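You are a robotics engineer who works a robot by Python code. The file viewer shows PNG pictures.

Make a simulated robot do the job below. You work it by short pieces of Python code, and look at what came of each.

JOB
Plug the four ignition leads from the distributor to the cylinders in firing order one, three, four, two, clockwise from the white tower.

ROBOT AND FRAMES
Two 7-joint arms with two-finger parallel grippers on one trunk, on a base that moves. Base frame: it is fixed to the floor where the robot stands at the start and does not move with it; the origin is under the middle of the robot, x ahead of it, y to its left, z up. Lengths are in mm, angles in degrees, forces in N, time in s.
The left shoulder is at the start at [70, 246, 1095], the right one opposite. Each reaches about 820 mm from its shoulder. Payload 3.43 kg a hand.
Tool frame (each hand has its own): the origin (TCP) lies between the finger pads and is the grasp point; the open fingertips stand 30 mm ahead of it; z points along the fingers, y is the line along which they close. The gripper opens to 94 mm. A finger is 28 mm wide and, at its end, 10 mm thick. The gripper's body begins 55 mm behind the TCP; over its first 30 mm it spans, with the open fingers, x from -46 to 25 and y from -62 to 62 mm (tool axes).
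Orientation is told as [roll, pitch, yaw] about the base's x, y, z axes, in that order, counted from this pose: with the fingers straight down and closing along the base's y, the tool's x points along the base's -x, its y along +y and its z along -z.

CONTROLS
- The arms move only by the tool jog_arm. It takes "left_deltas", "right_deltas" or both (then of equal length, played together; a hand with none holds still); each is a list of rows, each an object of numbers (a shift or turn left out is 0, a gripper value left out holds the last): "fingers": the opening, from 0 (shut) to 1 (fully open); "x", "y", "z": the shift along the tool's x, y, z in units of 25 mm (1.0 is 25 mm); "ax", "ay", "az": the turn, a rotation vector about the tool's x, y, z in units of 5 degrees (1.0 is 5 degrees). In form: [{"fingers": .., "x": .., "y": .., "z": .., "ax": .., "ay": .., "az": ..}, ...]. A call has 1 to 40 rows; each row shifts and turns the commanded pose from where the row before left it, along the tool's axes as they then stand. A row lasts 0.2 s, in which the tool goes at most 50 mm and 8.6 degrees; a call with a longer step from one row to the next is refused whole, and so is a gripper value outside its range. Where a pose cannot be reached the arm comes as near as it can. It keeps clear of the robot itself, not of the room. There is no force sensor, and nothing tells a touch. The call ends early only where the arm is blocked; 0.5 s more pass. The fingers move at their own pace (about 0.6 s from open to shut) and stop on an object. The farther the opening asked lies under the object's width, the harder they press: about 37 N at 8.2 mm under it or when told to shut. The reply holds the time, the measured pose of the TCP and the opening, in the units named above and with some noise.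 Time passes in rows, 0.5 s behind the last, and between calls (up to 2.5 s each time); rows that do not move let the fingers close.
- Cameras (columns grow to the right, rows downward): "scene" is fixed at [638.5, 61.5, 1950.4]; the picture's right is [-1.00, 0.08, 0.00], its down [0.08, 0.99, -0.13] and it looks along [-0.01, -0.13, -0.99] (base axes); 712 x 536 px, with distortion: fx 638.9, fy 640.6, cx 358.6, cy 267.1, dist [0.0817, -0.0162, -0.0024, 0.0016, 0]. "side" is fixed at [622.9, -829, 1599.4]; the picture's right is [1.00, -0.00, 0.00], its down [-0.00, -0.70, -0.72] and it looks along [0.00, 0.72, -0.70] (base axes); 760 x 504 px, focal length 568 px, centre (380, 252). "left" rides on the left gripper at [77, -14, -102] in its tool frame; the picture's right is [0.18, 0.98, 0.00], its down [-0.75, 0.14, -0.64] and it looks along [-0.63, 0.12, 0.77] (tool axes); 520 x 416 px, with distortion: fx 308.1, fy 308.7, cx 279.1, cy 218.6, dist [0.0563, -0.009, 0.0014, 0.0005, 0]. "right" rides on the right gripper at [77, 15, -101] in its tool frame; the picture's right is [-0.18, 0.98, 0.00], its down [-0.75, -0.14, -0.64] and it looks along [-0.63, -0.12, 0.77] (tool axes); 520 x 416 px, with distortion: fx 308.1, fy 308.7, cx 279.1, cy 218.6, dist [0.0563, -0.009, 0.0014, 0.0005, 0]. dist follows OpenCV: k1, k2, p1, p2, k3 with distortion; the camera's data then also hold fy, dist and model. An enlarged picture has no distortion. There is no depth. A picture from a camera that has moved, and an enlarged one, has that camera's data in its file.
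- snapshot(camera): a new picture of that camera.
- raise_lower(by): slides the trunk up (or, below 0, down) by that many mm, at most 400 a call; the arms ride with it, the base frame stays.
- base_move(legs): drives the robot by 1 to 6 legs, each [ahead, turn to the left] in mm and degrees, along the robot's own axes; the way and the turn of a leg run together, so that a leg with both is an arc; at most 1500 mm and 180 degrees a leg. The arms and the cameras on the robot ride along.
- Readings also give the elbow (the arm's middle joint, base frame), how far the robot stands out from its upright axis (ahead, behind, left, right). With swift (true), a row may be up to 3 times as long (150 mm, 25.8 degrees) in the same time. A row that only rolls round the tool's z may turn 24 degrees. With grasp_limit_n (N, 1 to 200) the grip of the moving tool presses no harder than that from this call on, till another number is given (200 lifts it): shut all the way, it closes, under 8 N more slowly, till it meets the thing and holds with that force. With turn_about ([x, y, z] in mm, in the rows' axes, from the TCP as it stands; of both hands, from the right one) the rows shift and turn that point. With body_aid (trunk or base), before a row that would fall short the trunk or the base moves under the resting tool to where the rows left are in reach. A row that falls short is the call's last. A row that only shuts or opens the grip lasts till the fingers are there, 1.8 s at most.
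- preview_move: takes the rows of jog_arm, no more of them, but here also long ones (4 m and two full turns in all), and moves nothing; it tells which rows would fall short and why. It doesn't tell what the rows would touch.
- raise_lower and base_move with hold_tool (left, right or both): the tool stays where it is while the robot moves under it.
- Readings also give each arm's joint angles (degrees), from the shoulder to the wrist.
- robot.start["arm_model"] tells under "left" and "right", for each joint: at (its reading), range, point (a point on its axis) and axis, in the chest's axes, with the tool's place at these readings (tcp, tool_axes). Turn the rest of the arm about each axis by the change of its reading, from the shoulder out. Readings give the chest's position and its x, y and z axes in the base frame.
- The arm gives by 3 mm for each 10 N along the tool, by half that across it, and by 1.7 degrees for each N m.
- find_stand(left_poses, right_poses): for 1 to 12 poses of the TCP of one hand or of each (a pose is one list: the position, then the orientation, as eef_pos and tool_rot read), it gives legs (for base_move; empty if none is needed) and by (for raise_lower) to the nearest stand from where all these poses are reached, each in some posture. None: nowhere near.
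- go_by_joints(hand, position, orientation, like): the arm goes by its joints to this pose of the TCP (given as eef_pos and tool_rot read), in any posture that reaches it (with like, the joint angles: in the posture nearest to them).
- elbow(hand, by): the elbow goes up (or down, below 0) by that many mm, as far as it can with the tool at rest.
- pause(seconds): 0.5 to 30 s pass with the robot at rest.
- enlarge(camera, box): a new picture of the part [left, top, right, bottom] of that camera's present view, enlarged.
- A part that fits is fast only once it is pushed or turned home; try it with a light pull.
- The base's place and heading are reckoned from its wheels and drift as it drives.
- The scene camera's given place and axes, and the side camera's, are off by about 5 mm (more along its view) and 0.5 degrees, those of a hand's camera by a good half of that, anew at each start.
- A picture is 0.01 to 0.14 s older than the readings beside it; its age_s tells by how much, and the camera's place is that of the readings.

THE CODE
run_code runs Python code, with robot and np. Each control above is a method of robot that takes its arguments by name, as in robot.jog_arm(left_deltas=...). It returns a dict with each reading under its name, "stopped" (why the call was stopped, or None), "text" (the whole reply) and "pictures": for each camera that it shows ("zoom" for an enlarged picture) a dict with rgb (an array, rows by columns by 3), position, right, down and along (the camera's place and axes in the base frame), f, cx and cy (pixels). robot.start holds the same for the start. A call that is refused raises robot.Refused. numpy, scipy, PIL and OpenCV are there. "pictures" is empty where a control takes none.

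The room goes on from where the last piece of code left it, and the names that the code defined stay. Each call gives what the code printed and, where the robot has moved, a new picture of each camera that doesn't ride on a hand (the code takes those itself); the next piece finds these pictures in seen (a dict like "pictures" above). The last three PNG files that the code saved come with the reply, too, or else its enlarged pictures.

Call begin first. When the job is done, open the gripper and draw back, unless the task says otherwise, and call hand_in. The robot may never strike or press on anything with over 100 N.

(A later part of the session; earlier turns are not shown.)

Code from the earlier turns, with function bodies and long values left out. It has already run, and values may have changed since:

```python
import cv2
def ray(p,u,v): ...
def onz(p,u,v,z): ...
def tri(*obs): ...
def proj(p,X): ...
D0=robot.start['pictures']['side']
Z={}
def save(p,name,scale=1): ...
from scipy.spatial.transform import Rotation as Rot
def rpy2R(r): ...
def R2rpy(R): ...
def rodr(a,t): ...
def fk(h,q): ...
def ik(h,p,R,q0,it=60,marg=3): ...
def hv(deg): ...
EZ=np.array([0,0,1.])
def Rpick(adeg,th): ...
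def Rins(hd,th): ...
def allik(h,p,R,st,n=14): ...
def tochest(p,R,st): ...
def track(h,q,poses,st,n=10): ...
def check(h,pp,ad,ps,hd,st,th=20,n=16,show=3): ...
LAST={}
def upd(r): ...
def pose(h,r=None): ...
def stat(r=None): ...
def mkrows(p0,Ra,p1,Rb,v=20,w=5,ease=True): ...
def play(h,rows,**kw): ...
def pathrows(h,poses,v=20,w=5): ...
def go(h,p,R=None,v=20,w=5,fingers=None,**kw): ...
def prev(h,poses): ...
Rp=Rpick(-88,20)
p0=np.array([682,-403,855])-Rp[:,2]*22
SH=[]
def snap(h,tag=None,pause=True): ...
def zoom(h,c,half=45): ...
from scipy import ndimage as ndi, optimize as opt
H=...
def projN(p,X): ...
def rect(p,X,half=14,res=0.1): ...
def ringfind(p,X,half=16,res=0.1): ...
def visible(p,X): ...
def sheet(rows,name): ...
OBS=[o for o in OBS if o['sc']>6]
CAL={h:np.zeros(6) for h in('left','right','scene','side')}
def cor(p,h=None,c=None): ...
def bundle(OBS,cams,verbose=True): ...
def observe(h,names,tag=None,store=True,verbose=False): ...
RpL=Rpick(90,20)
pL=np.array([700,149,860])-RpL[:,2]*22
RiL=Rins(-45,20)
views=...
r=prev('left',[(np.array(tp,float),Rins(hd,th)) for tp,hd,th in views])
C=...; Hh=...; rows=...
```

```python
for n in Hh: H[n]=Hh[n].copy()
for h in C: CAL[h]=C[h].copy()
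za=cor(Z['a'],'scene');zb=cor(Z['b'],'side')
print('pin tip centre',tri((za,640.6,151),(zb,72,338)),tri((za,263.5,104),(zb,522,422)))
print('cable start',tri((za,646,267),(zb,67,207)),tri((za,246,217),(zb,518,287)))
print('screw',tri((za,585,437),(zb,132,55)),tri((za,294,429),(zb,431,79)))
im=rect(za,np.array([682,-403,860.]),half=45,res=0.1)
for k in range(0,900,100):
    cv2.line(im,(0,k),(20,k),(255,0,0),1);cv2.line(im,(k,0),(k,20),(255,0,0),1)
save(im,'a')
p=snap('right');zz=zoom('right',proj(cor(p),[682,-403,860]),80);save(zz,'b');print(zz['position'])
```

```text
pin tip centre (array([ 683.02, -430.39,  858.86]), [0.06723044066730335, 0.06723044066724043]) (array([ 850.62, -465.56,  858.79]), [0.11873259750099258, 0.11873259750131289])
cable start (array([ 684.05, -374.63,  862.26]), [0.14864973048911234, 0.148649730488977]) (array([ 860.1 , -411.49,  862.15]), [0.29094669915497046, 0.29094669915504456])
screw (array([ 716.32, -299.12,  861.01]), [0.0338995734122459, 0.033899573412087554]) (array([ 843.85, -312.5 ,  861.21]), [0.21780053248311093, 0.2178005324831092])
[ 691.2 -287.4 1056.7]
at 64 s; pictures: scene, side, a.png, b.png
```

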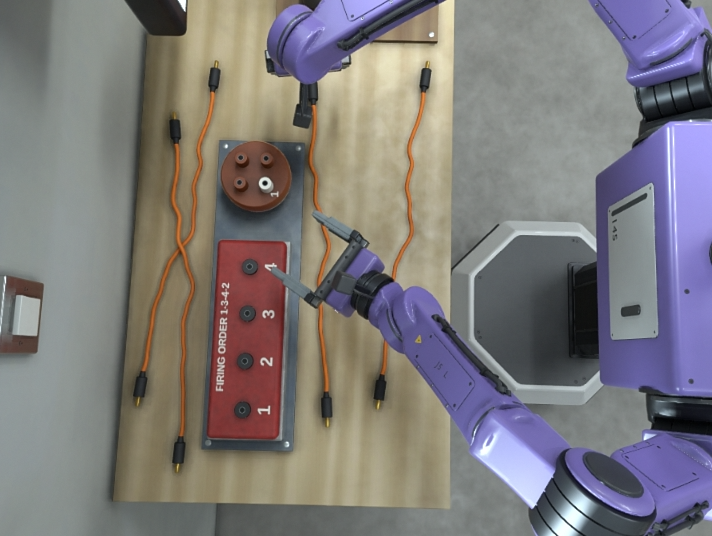

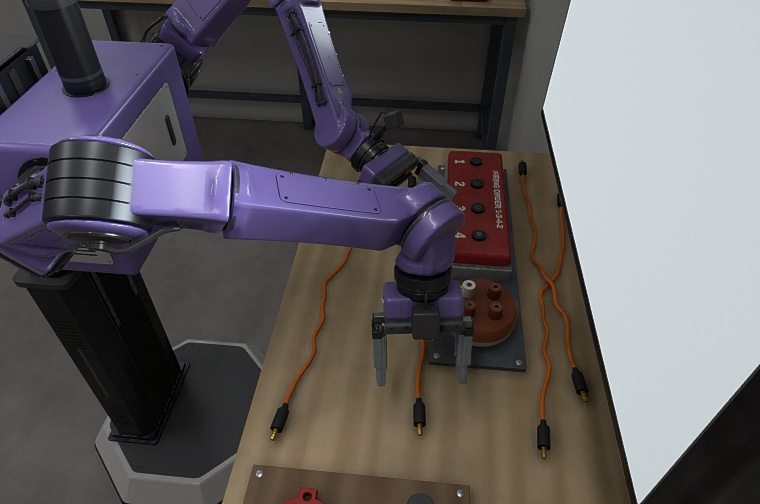

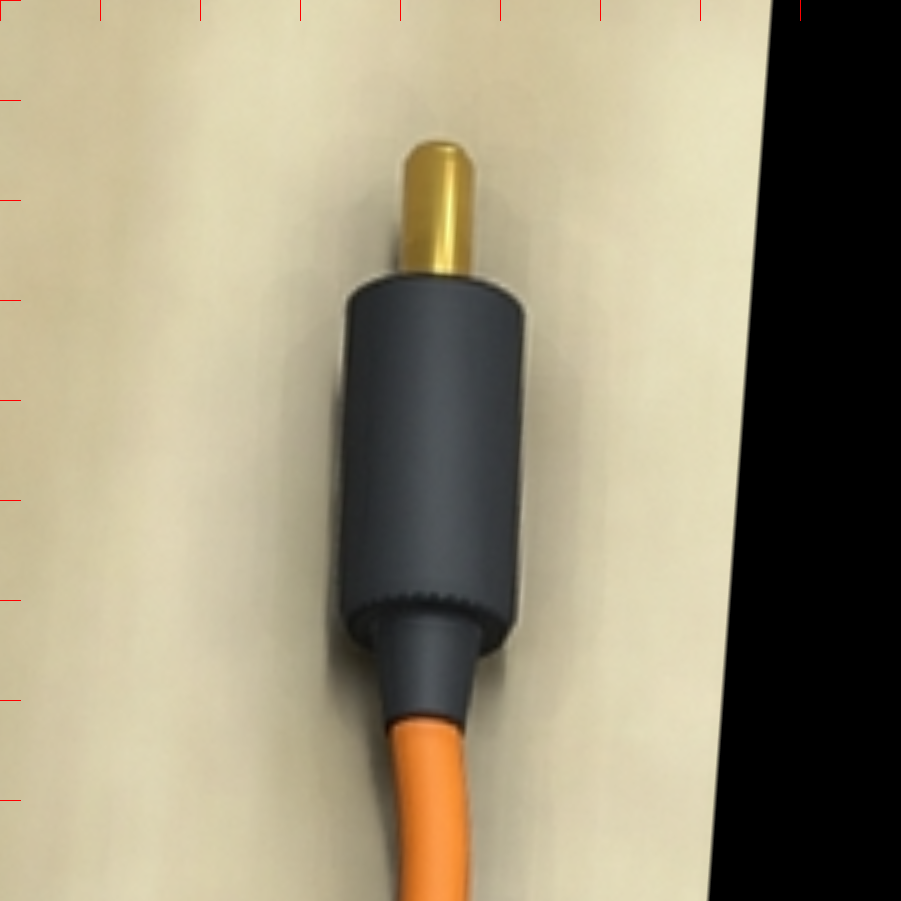

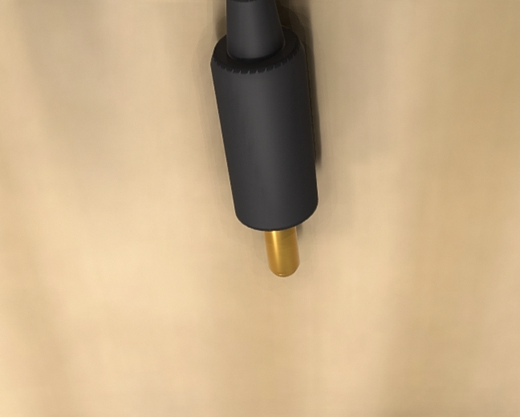

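```python
def circ(c,a,r,n=36):
    u=np.cross(a,[0.3,0.5,0.81]);u/=np.linalg.norm(u);v=np.cross(a,u);t=np.linspace(0,2*np.pi,n,endpoint=False)
    return c+r*(np.outer(np.cos(t),u)+np.outer(np.sin(t),v))
PARTS={'body':[(16,8.4),(15.4,9),(-15.4,9),(-16,8.4)],'pin':[(16,3.5),(29.5,3.5),(31.2,2.9),(32,2.0)],'rel':[(-16,5.5),(-27,4)]}
def hull(p,c,a,part):
    P=np.vstack([circ(c+a*s,a,r) for s,r in PARTS[part]]);return cv2.convexHull(projN(p,P).astype(np.float32))[:,0]
def overlay(p,c,a,im=None):
    im=(p['rgb'] if im is None else im).copy()
    for part in PARTS: cv2.polylines(im,[(hull(p,c,a,part)*16).astype(np.int32)],True,(0,255,0),1,cv2.LINE_AA,4)
    return im
def masks(rgb):
    f=rgb.astype(float);hsv=cv2.cvtColor(rgb,cv2.COLOR_RGB2HSV).astype(float)
    dark=(f.max(2)<105)&(f[...,0]-f[...,2]<18)
    return dark,hsv
def render(p,c,a,parts,shape):
    m=np.zeros(shape,np.uint8)
    for part in parts: cv2.fillConvexPoly(m,(hull(p,c,a,part)*16).astype(np.int32),255,cv2.LINE_AA,4)
    return m/255.
def fit_table(p,c0,ad0,z=859):
    dark,_=masks(p['rgb']);dark=ndi.binary_fill_holes(ndi.binary_opening(dark,iterations=2));d=ndi.gaussian_filter(dark.astype(float),1.5)
    def cost(x):
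        m=render(p,np.array([x[0],x[1],z]),hv(x[2]),['body','rel'],d.shape);return ((m-d)**2).sum()
    x=np.array([c0[0],c0[1],ad0])
    for st in(6,1.5):
        s=opt.minimize(cost,x,method='Nelder-Mead',options=dict(initial_simplex=x+np.vstack([np.zeros(3),np.diag([st,st,2*st])]),xatol=.03,fatol=1,maxfev=300));x=s.x
    return np.array([x[0],x[1],z]),x[2],s.fun/d.sum()
c,ad,e=fit_table(cor(zz),[683,-401],-91);print(c,ad,e);save(overlay(cor(zz),c,hv(ad)),'a')
zs=dict(Z['a'],h='scene');zs['rgb']=zs['rgb'].copy();zs['rgb'][:,:580]=200;zs['rgb'][300:]=200;zs['rgb'][:60]=200
print(fit_table(cor(zs),[683,-401],-91))
TH=20
def pickpose(c,ad,th=TH):
    R=Rpick(ad,th);return c-EZ*3-R[:,2]*30,R
pp,Rp=pickpose(c,ad);print(pp)
go('right',pp+EZ*30,Rp,fingers=0.42)
p=snap('right');zz=zoom('right',proj(cor(p),c),90);c2,ad2,e=fit_table(cor(zz),c,ad);print(c2,ad2,e);save(overlay(cor(zz),c2,hv(ad2)),'b');save(p,'r',1.5)
```

```text
[ 684.12 -400.24  859.  ] -92.62814366771983 0.0195475625110674
(array([ 684.24, -401.43,  859.  ]), np.float64(-92.42344268267442), np.float64(0.06769423887172205))
[ 684.59 -390.    884.19]
right at [ 684.3 -390.2  913.6] err [-0.29 -0.2  -0.59] rot err 0.22 w 39.3 q [127.  23.  26.  79. -38. -81. 140.]
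[ 684.73 -401.39  859.  ] -93.03849797371959 0.6041187244276793
at 66 s; pictures: scene, side, a.png, b.png, r.png
```

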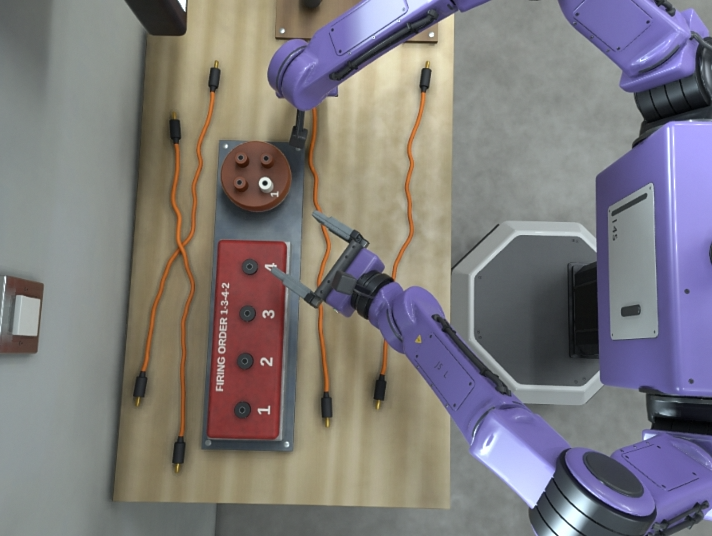

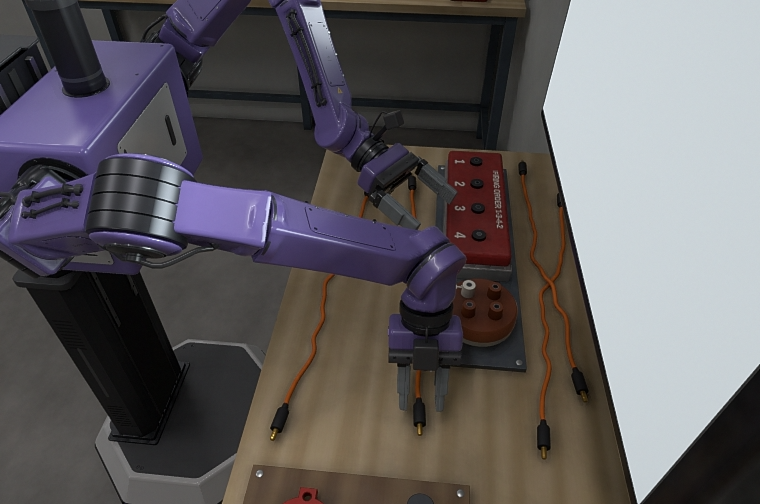

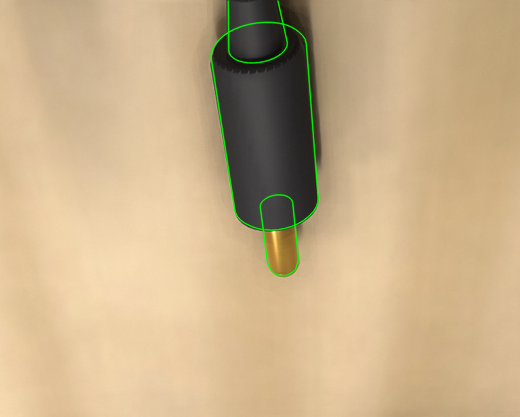

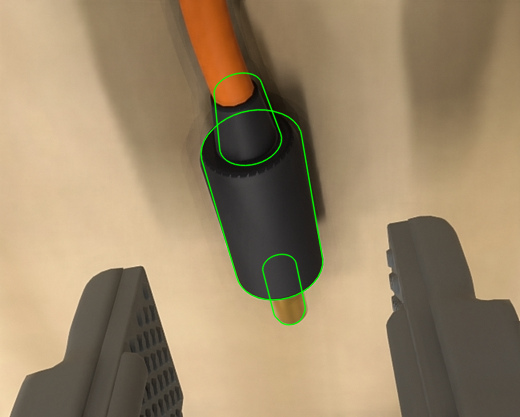

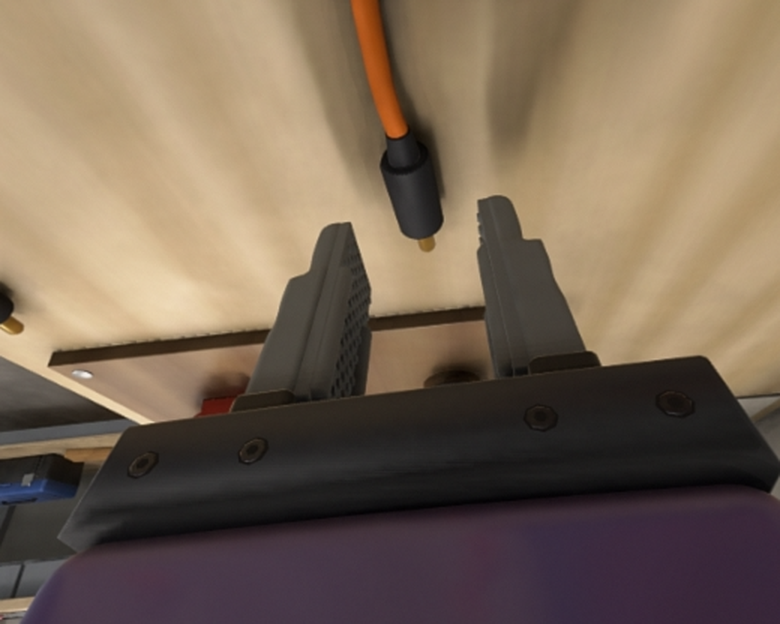

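```python
def grip(h,f,**kw):
    r=play(h,[dict(fingers=f),dict(),dict()],**kw);print(h,'width',r[h+'_grip_width'],pose(h)[0]);return r
def fine(h,p,R=None,tol=0.5,n=3,v=6):
    for i in range(n):
        p1,R1=pose(h)
        if np.linalg.norm(p1-p)<tol and (R is None or np.degrees(Rot.from_matrix(R1@R.T).magnitude())<0.4): break
        play(h,pathrows(h,[(p,R)],v,2)+[dict()])
    p1,R1=pose(h);print(h,'fine',p1,'err',p1-p,'rot',None if R is None else round(np.degrees(Rot.from_matrix(R1@R.T).magnitude()),2))
pp,Rp=pickpose(c2,-92.7)
go('right',pp+EZ*4,Rp,v=8)
fine('right',pp,Rp)
p=snap('right');zz=zoom('right',proj(cor(p),c2),90);save(overlay(cor(zz),c2,hv(-92.7)),'a')
zs=zoom('side',proj(D0,c2+EZ*10),60);save(zs,'b')
```

```text
right at [ 686.8 -392.   888. ] err [ 1.59 -0.86 -0.19] rot err 0.36 w 39.3 q [124.  22.  26.  78. -40. -78. 141.]
right fine [ 685.7 -391.5  884.3] err [ 0.49 -0.36  0.11] rot 0.6
at 70 s; pictures: scene, side, a.png, b.png
```

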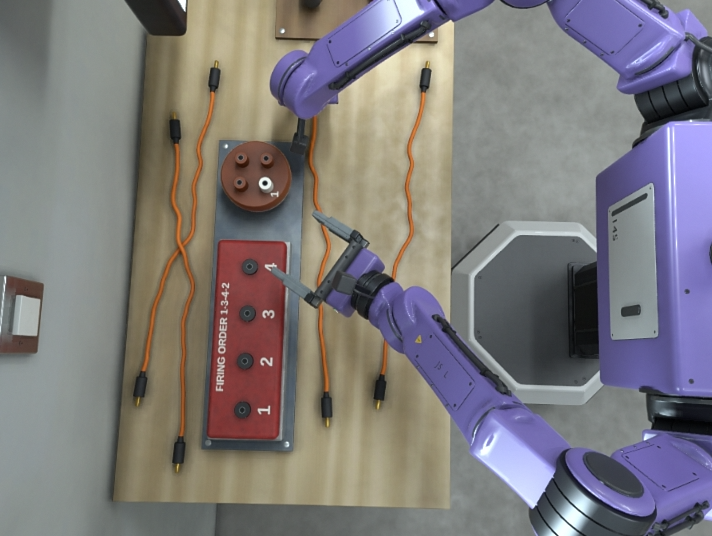

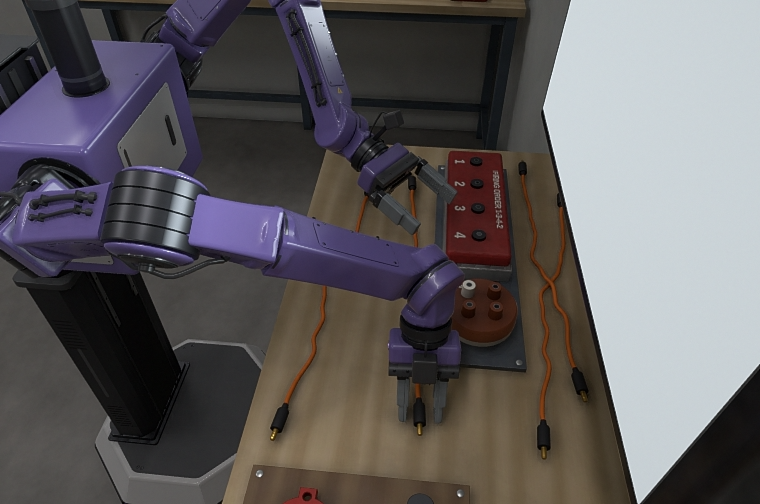

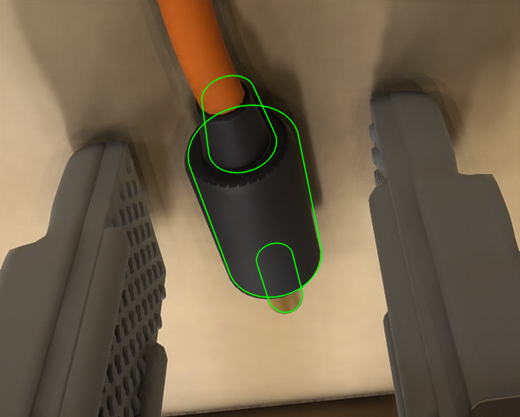

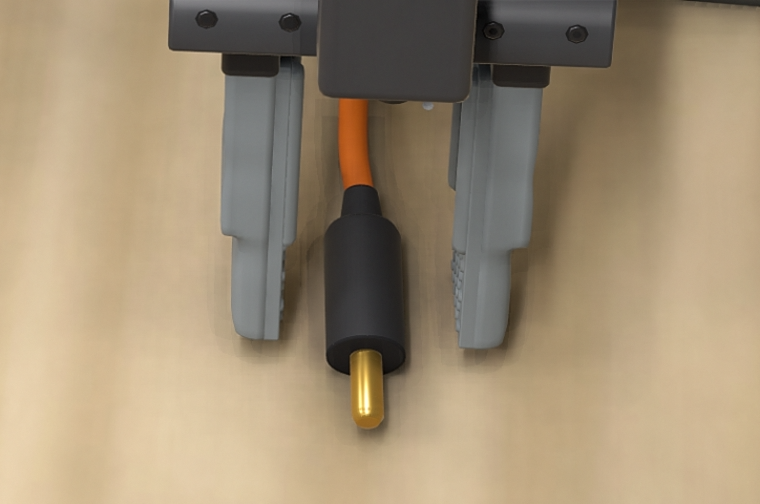

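```python
grip('right',0)
p=snap('right');pg,Rg=pose('right')
G={'c':Rg.T@(c2-pg),'a':Rg.T@hv(-92.7)};print(G)
zz=zoom('right',proj(cor(p),c2),60);save(overlay(cor(zz),c2,hv(-92.7)),'a')
go('right',pp+EZ*40+np.array([0,5,0]),Rp,v=8)
p=snap('right');pt,Rt=pose('right');cc=pt+Rt@G['c'];aa=Rt@G['a']
zz=zoom('right',proj(cor(p),cc),60);save(overlay(cor(zz),cc,aa),'b')
zs=zoom('side',proj(D0,cc),60);save(overlay(cor(zs),cc,aa),'c')
```

```text
right width 16.5 [ 686.  -391.4  884.2]
{'c': array([-0.63, -0.59, 27.12]), 'a': array([-0.94,  0.  ,  0.35])}
right at [ 683.8 -386.2  923.6] err [-1.41 -0.06 -0.59] rot err 0.51 w 16.5 q [128.  23.  27.  80. -38. -82. 141.]
at 74 s; pictures: scene, side, a.png, b.png, c.png
```

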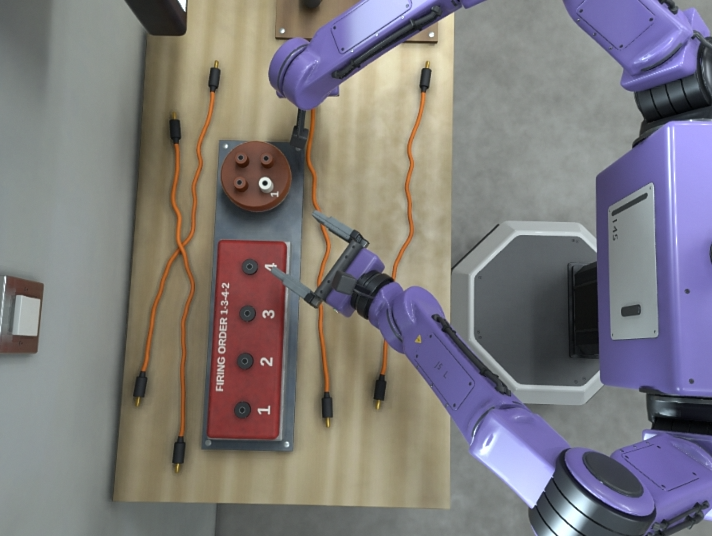

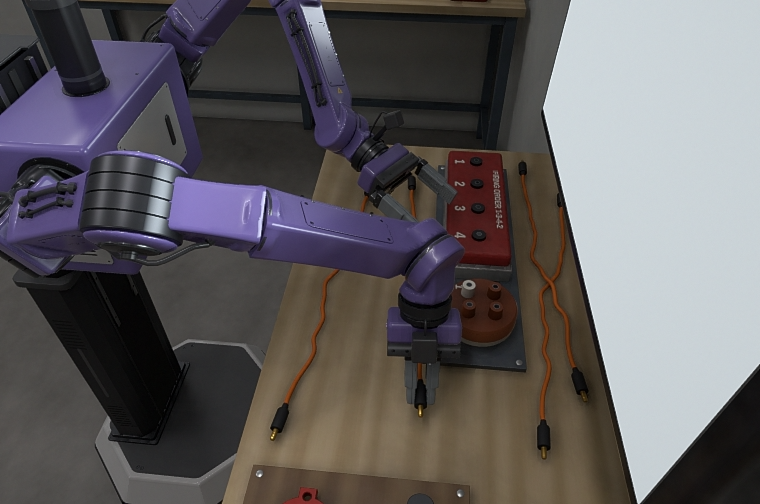

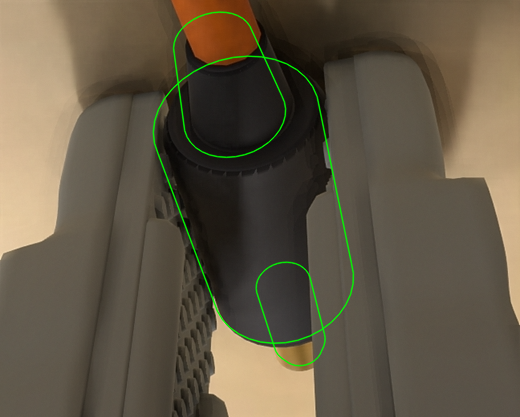

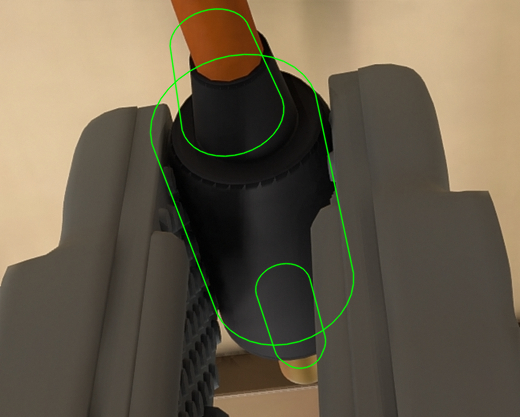

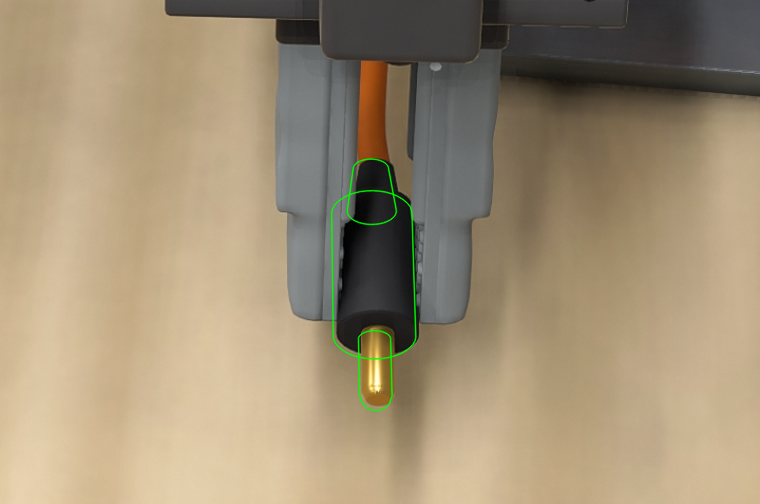

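```python
go('left',np.array([630,-50,1060.]),Rins(-40,20))
def tipposeR(tip,hd,G):
    # tool pose that holds the plug upright with its pin tip at tip
    R=Rins(hd,TH);a=R@G['a'];ax=np.cross(a,-EZ);s=np.linalg.norm(ax)
    if s>1e-6: R=Rot.from_rotvec(ax/s*np.arctan2(s,a@-EZ)).as_matrix()@R
    return np.array(tip,float)-R@(G['c']+32*G['a']),R
go('right',pp+EZ*80+np.array([0,20,0]),Rp,v=10)
pt,Rt=tipposeR([720,-310,955],70,G)
go('right',pt,Rt,v=10,w=4)
save(snap('right'),'r',1.5);save(snap('left'),'l',1.5)
```

```text
left at [ 632.   -49.3 1058.5] err [ 2.   0.7 -1.5] rot err 0.41 w 93.9 q [157.  18.  33. 131.  -4.  37. 138.]
right at [ 684.9 -372.2  964.7] err [-0.31 -1.06  0.51] rot err 0.32 w 16.5 q [132.  21.  27.  78. -31. -88. 142.]
right at [ 713.5 -334.9  996.8] err [ 1.52 -1.   -0.24] rot err 0.25 w 16.5 q [107.  56.  58.  73.  18. -72. 106.]
at 83 s; pictures: scene, side, r.png, l.png
```

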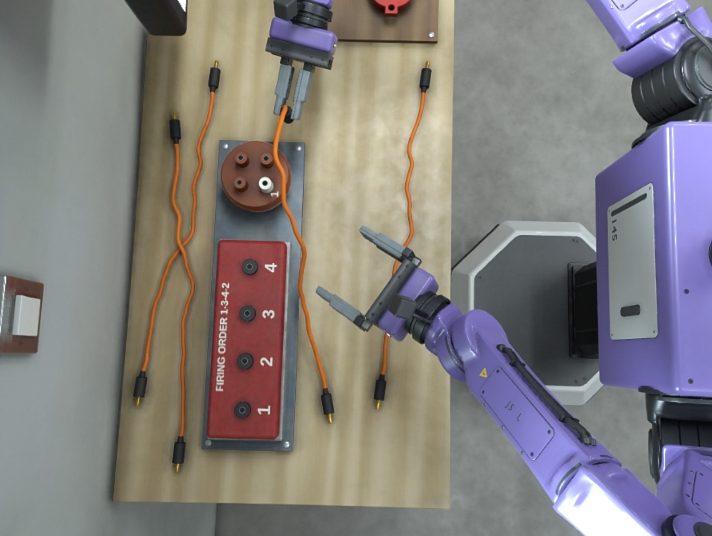

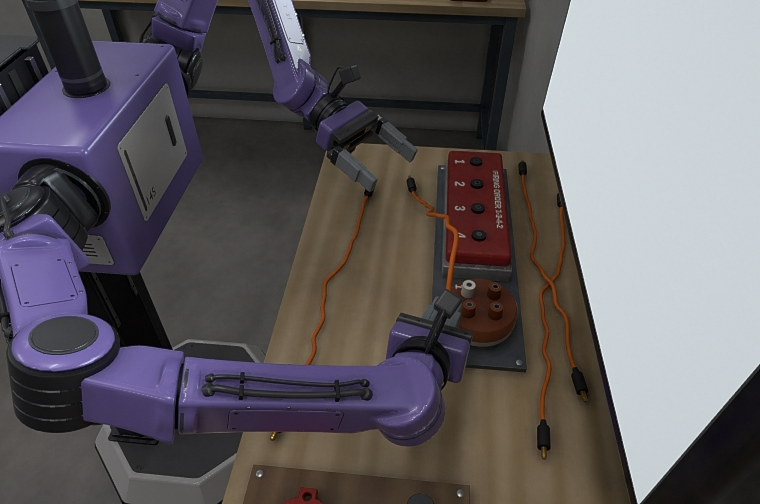

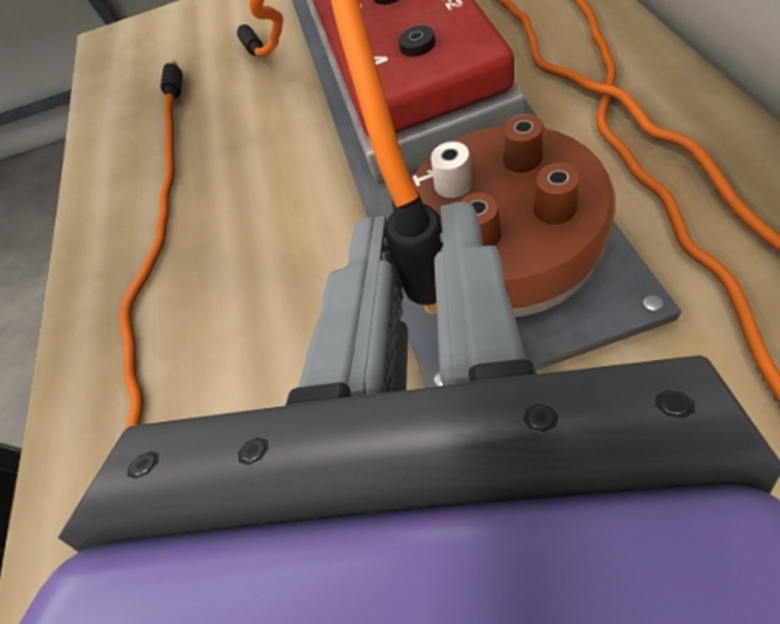

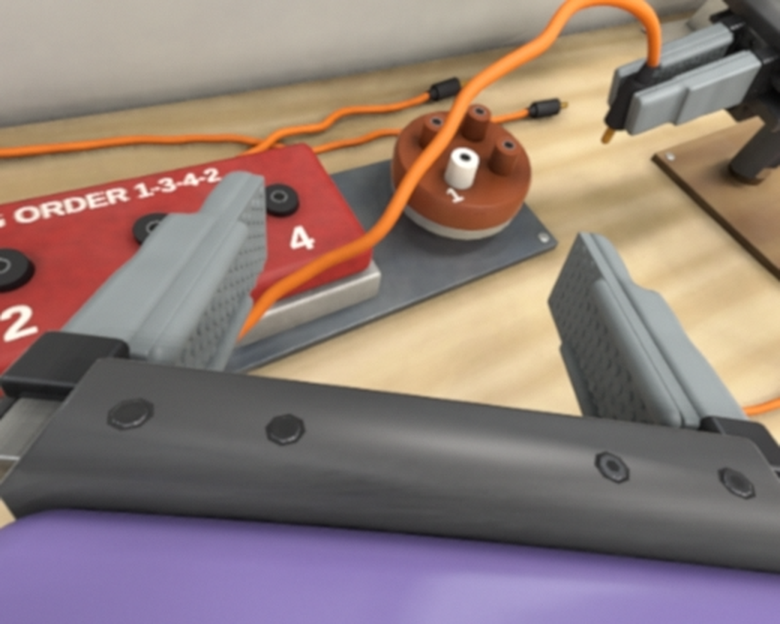

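```python
r=prev('left',[(np.array([640,-170,965.]),Rins(-20,15))])
if 'every row' in r['text']: go('left',np.array([640,-170,965.]),Rins(-20,15),v=15)
pt,Rt=tipposeR(H['T1']+EZ*18,70,G)
go('right',pt,Rt,v=10,w=4)
pt,Rt=tipposeR(H['T1']+EZ*10,70,G)
fine('right',pt,Rt)
def plugnow(h,G):
    pt,Rt=pose(h);return pt+Rt@G['c'],Rt@G['a']
pl=snap('left');pr=snap('right');cc,aa=plugnow('right',G)
zl=zoom('left',proj(cor(pl),H['T1']+EZ*22),62);zr=zoom('right',proj(cor(pr),H['T1']+EZ*22),62)
save(overlay(cor(zl),cc,aa),'a',1.5);save(overlay(cor(zr),cc,aa),'b',1.5);save(pl,'l',1.5)
```

```text
every row is in reach
left at [ 638.3 -169.6  964.5] err [-1.7  0.4 -0.5] rot err 0.35 w 93.9 q [132. -14.  46. 108.  15.  75. 120.]
right at [ 761.6 -243.6  998. ] err [ 1.08  0.17 -0.88] rot err 0.28 w 16.5 q [102.  44.  63.  69.  17. -61. 105.]
right fine [ 760.6 -243.2  991.1] err [0.08 0.57 0.22] rot 0.12
at 92 s; pictures: scene, side, a.png, b.png, l.png
```

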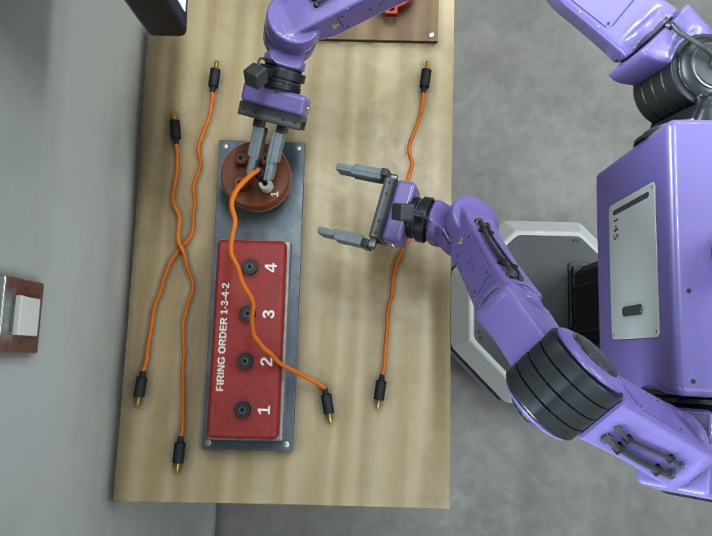

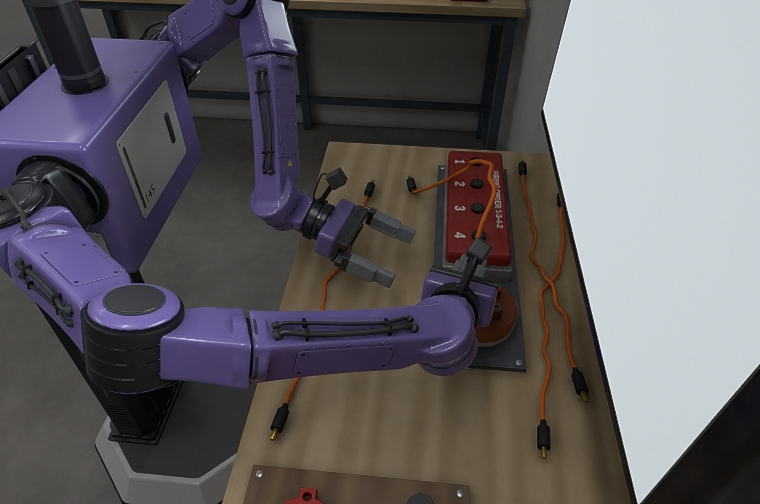

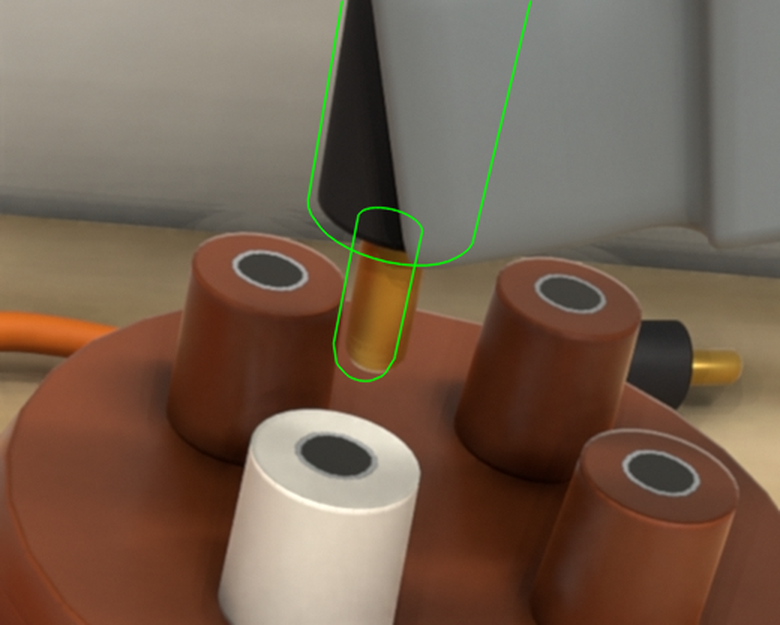

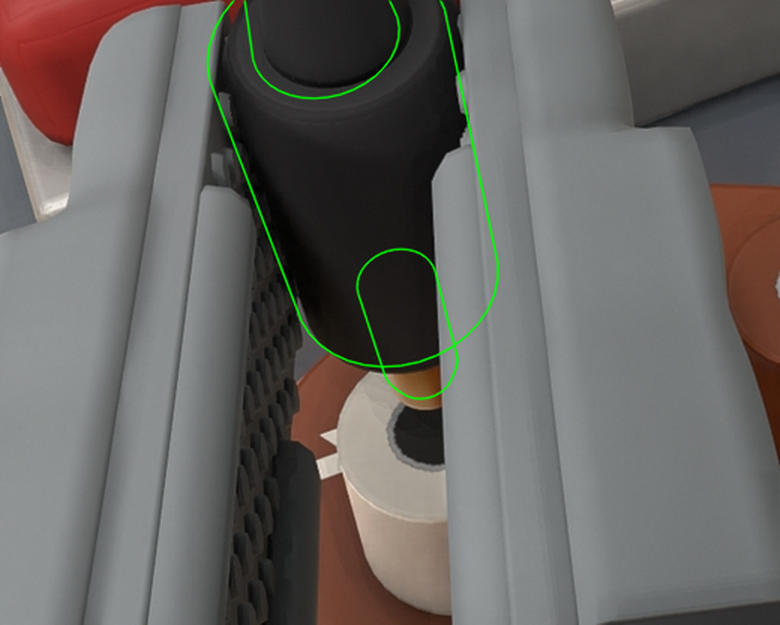

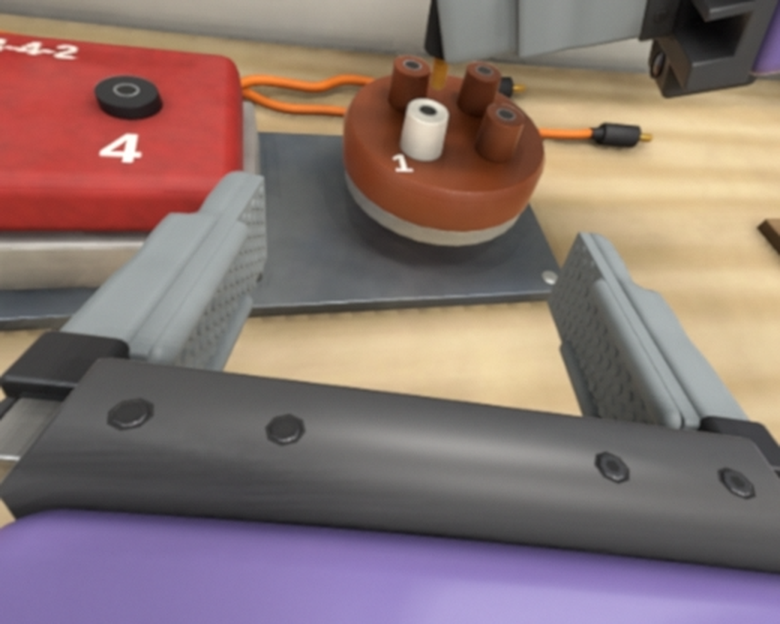

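```python
def refine(h,names=None):
    vs,out=observe(h,names or list(H),store=False);p=SH[-1] if h in('left','right') else None
    def res(x):
        r=[]
        for o in out:
            q=cor(o['p'],h,CAL[h]+x);X=H[o['n']];d=np.linalg.norm(X-q['position'])
            r+=list((proj(q,X)-o['uv'])/q['f']*d/(0.12+d*0.0004))
        return np.r_[r,x/np.array([1.5,1.5,1.5,.25,.25,.25])]
    s=opt.least_squares(res,np.zeros(6),loss='soft_l1')
    print(' refine',h,[o['n'] for o in out],s.x,'res',np.abs(s.fun[:-6]).max() if out else None)
    return p,CAL[h]+s.x
def toolfix(p,h,cal):
    a=cor(p,h);b=cor(p,h,cal);Ma=np.c_[a['right'],a['down'],a['along']];Mb=np.c_[b['right'],b['down'],b['along']]
    dR=Rot.from_matrix(Mb@Ma.T).as_matrix();return b['position']+dR@(p['tcp']-a['position']),dR@p['Rt']
def occluded(o,P,pt,Rt,w,m=1.3):
    o_=Rt.T@(o-pt);P_=(P-pt)@Rt;d=P_-o_;occ=np.zeros(len(P),bool)
    for s in(1,-1):
        for lo,hi in(([-14-m,w/2+.5-m*.5,-60],[14+m,w/2+11+m,30+m]),([-14-m,w/2-1.2-m*.6,-60],[14+m,w/2+16+m,8])):
            lo=np.array(lo,float);hi=np.array(hi,float)
            if s<0: lo[1],hi[1]=-hi[1],-lo[1]
            t1=(lo-o_)/d;t2=(hi-o_)/d;tn=np.minimum(t1,t2).max(1);tf=np.maximum(t1,t2).min(1);occ|=(tn<tf)&(tn<1)&(tf>0)
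    return occ
def silpts(p,c,a):
    # silhouette points as (part, s, r, unit radial)
    out=[]
    for part in('pin','body'):
        prof=PARTS[part];ss=np.r_[np.arange(min(s for s,r in prof)+1,max(s for s,r in prof)-1.5,1.0)]
        v=c+a*ss.mean()-p['position'];n=np.cross(a,v);n/=np.linalg.norm(n);R_=max(r for s,r in prof)
        L=[(s,R_,sg*n) for s in ss for sg in(1,-1) if part=='body' or s<29.5]
        hl=hull(p,c,a,part)
        for s,r in prof:
            if s<15 or (part=='pin' and s<29): continue
            for X in circ(np.zeros(3),a,1,48 if part=='body' else 20):
                if abs(cv2.pointPolygonTest(hl,tuple(map(float,proj(p,c+a*s+r*X))),True))<0.4: L.append((s,r,X))
        out+=[(part,)+l for l in L]
    return out
def fit_held(zs,pt,Rt,G,w=16.5,iters=(2.2,1.2,0.7,0.5),minh=None):
    c0=pt+Rt@G['c'];a0=Rt@G['a'];e1=Rt[:,1];e2=np.cross(a0,e1);x=np.zeros(5)
    def par(x):
        a=a0+e1*x[3]+e2*x[4];return c0+e1*x[0]+e2*x[1]+a0*x[2],a/np.linalg.norm(a)
    labs=[ndi.gaussian_filter(cv2.cvtColor(z['rgb'],cv2.COLOR_RGB2LAB).astype(float)*[.7,1.6,1.6],(1,1,0)) for z in zs]
    for rngmm in iters:
        c,a=par(x);M=[]
        for zi,(z,lab) in enumerate(zip(zs,labs)):
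            S=silpts(z,c,a);P=np.array([c+a*s+r*X for _,s,r,X in S]);occ=occluded(z['position'],P,pt,Rt,w)
            hb=hull(z,c,a,'body');hp=hull(z,c,a,'pin');k=z['f']/np.linalg.norm(c+a*20-z['position'])
            for (part,s,r,X),Pw,oc in zip(S,P,occ):
                if oc or (minh is not None and Pw[2]<minh): continue
                uv=proj(z,Pw);t=tuple(map(float,uv))
                if part=='pin' and cv2.pointPolygonTest(hb,t,True)>-0.8*k: continue
                hl=hb if part=='body' else hp
                g=np.array([cv2.pointPolygonTest(hl,(t[0]-2,t[1]),True)-cv2.pointPolygonTest(hl,(t[0]+2,t[1]),True),cv2.pointPolygonTest(hl,(t[0],t[1]-2),True)-cv2.pointPolygonTest(hl,(t[0],t[1]+2),True)])
                if np.linalg.norm(g)<1: continue
                g/=np.linalg.norm(g);ts=np.arange(-rngmm*k-2,rngmm*k+2.1,.5);Q=uv+np.outer(ts,g)
                if Q.min()<2 or Q[:,0].max()>lab.shape[1]-3 or Q[:,1].max()>lab.shape[0]-3: continue
                V=np.stack([ndi.map_coordinates(lab[...,i],[Q[:,1],Q[:,0]],order=1) for i in range(3)],1);D=V[4:]-V[:-4]
                sc=(D[:,0]+.3*np.abs(D[:,1:]).sum(1))*(V[:-4,0]<62) if part=='body' else (-D[:,2]+.25*np.abs(D[:,0])+.5*np.abs(D[:,1]))*(V[:-4,2]>1.6*138)
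                i=sc.argmax()
                if sc[i]<6 or i in(0,len(sc)-1): continue
                M.append((zi,s,r,X,Q[i+2],g,k))
        def res(x):
            c,a=par(x)
            return np.r_[[(proj(zs[zi],c+a*s+r*X)-q)@g/k/0.25 for zi,s,r,X,q,g,k in M],x/np.array([.3,1.5,1.5,.012,.05])]
        s=opt.least_squares(res,x,loss='cauchy');x=s.x
    c,a=par(x);ims=[]
    for zi,z in enumerate(zs):
        im=overlay(z,c,a)
        for m in M:
            if m[0]==zi: cv2.circle(im,tuple(np.round(m[4]).astype(int).tolist()),1,(255,0,255),-1)
        ims.append(im)
    print(' fit x',x[:3],np.degrees(x[3:]),'n',[sum(m[0]==i for m in M) for i in range(len(zs))],'med',np.median(np.abs(s.fun[:-5]))*.25)
    return c,a,ims
def measure(h,name,G,minh=None,obs=None,fn='m'):
    o=obs or ('left' if h=='right' else 'right')
    ph,ch=refine(h);po,co=refine(o)
    pt,Rt=toolfix(ph,h,ch);cc=pt+Rt@G['c'];aa=Rt@G['a'];X=cc+aa*20
    zs=[cor(zoom(h,proj(cor(ph,h,ch),X),62),h,ch),cor(zoom(o,proj(cor(po,o,co),X),max(44,min(70,11000/np.linalg.norm(po['position']-X)))),o,co)]
    c,a,ims=fit_held(zs,pt,Rt,G,LAST[h+'_grip_width'],minh=minh)
    for z,im in zip(zs,ims):
        cv2.polylines(im,[(projN(z,circ(H[name],EZ,4.1))*16).astype(np.int32)],True,(0,200,255),1,cv2.LINE_AA,4)
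        cv2.line(im,tuple(proj(z,H[name]).round().astype(int).tolist()),tuple(proj(z,H[name]+EZ*30).round().astype(int).tolist()),(0,200,255),1,cv2.LINE_AA)
    hh=min(i.shape[0] for i in ims);save(np.hstack([i[:hh] for i in ims]),fn,1.3)
    G2=dict(c=Rt.T@(c-pt),a=Rt.T@a);d=c+32*a-H[name]
    print(' tip-hole',d,'tilt',np.degrees(a[:2]),'G',G2)
    return d,a,G2
G['c'][1]=0;G['a'][1]=0
d,a,G=measure('right','T1',G)
```

```text
refine right ['T3'] [-0.32  0.37  0.11 -0.03 -0.03  0.01] res 0.0309454262077613
 refine left ['T1', 'T2', 'T3', 'T4', 'c4'] [ 1.25 -0.95 -0.16 -0.2   0.07  0.04] res 1.1152720005321244
 fit x [ 0.32  1.71 -1.63] [0.09 1.3 ] n [15, 54] med 0.085962392243433
 tip-hole [ 0.45 -2.32 10.64] tilt [-0.5  -1.13] G {'c': array([ 0.31,  0.32, 24.95]), 'a': array([-0.94,  0.  ,  0.33])}
at 93 s; pictures: scene, side, m.png
```

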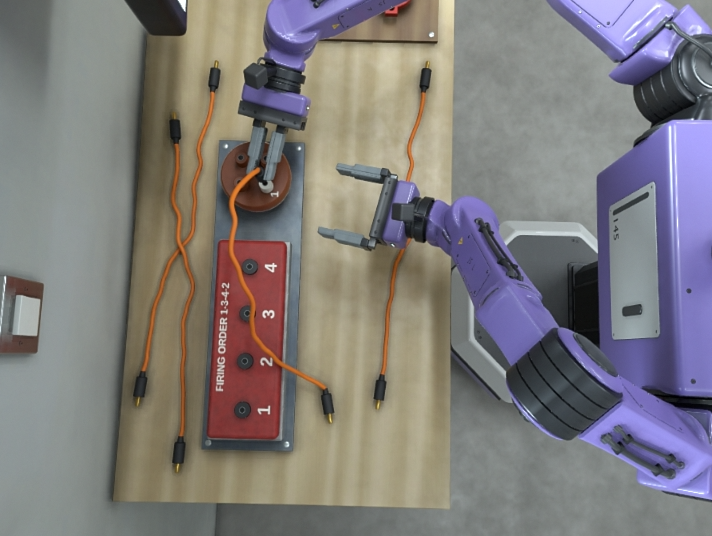

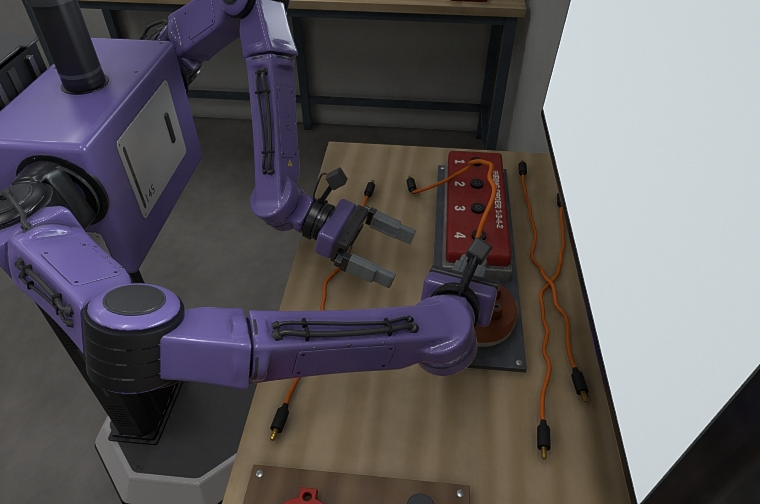

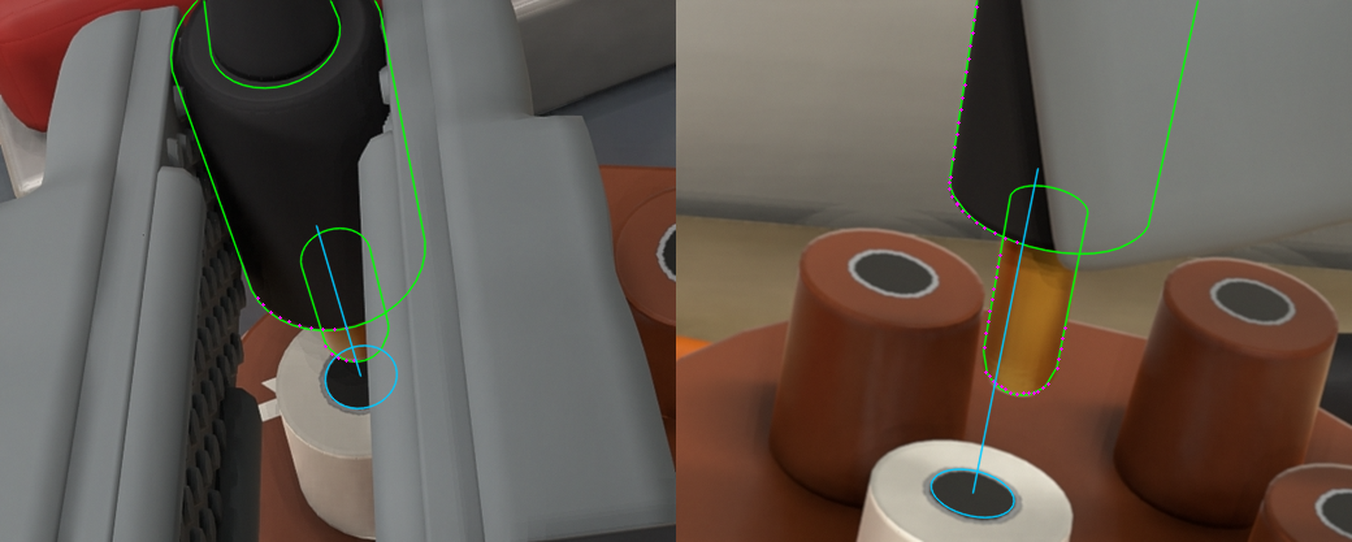

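```python
def align(h,d,a,G,height,tol=0.35):
    pt,Rt=pose(h);off=G['c']+32*G['a'];tip=pt+Rt@off
    ax=np.cross(a,-EZ);s=np.linalg.norm(ax);R=Rot.from_rotvec(ax/s*np.arcsin(s)).as_matrix()@Rt
    tip2=tip-d+EZ*height
    fine(h,tip2-R@off,R,tol=tol,v=4);return tip2-R@off,R
pa,Ra=align('right',d,a,G,3)
d,a,G=measure('right','T1',G)
```

```text
right fine [ 760.3 -241.4  980.7] err [-0.4   0.47 -1.26] rot 0.24
 refine right ['T3'] [-0.12 -0.52 -0.02  0.04 -0.01 -0.01] res 0.041376418105130035
 refine left ['T1', 'T2', 'c4'] [ 1.11 -0.25  0.17  0.01  0.11  0.02] res 0.40264050483005126
 fit x [-0.92  0.12  1.22] [-0.08 -0.13] n [16, 60] med 0.047295425969332415
 tip-hole [-0.46  1.06  0.76] tilt [ 0.03 -0.04] G {'c': array([-0.88, -0.59, 25.24]), 'a': array([-0.94,  0.  ,  0.33])}
at 97 s; pictures: scene, side, m.png
```

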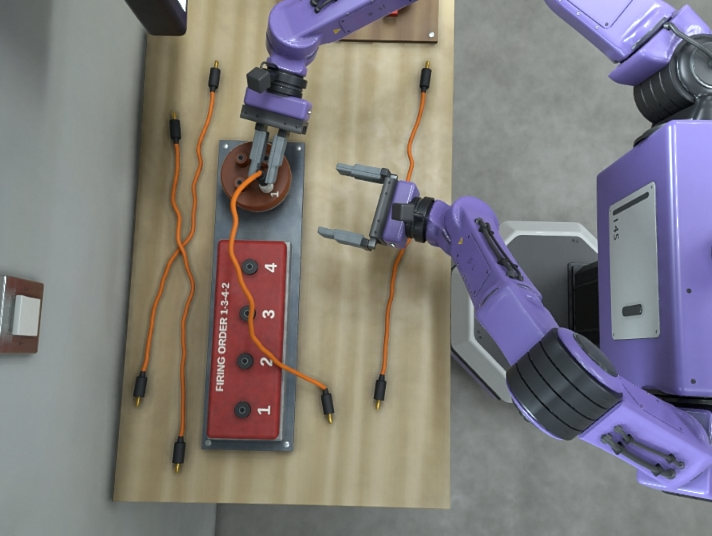

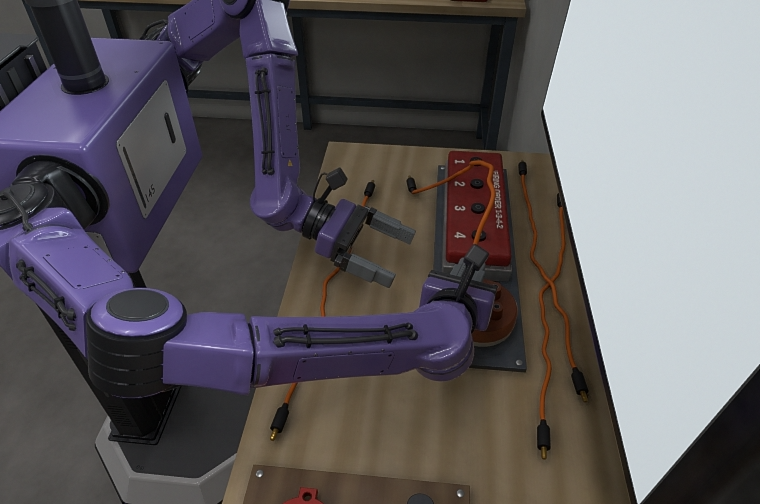

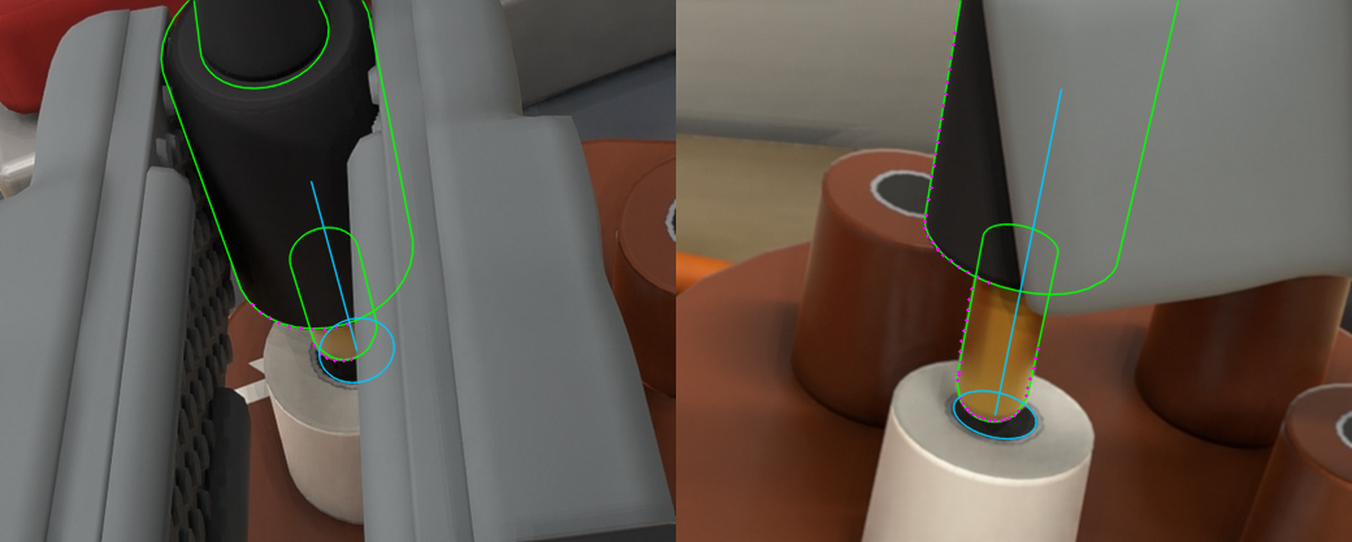

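```python
def nudge(h,dw,v=2):
    pt,Rt=pose(h);dw=np.array(dw,float);n=max(1,int(np.ceil(np.linalg.norm(dw)/v)));l=Rt.T@dw/25/n
    play(h,[dict(x=float(l[0]),y=float(l[1]),z=float(l[2]))]*n+[dict()]);p1,R1=pose(h)
    print(h,'moved',p1-pt,'of',dw,'rot',np.degrees(Rot.from_matrix(R1@Rt.T).as_rotvec()),'w',LAST[h+'_grip_width'])
nudge('right',[0.3,-0.7,0])
nudge('right',[0,0,-7])
d,a,G1=measure('right','T1',G,minh=H['T1'][2]+1)
```

```text
right moved [0. 0. 0.] of [ 0.3 -0.7  0. ] rot [0. 0. 0.] w 16.5
right moved [-0.4 -2.2 -5.1] of [ 0.  0. -7.] rot [ 0.04 -0.19 -0.17] w 16.5
 refine right ['T3'] [-0.45  0.21  0.13 -0.02 -0.04 -0.  ] res 0.035506545290816025
 refine left ['T1', 'T2', 'T3', 'c4'] [ 1.08 -0.6   0.07 -0.09  0.13  0.03] res 1.1156802569738977
 fit x [ 0.09 -1.81  0.08] [3.47 0.25] n [12, 34] med 0.041347806270656935
 tip-hole [ 1.04 -0.54 -5.11] tilt [ 3.36 -1.38] G {'c': array([-0.37, -0.5 , 26.97]), 'a': array([-0.94,  0.06,  0.32])}
at 100 s; pictures: scene, side, m.png
```

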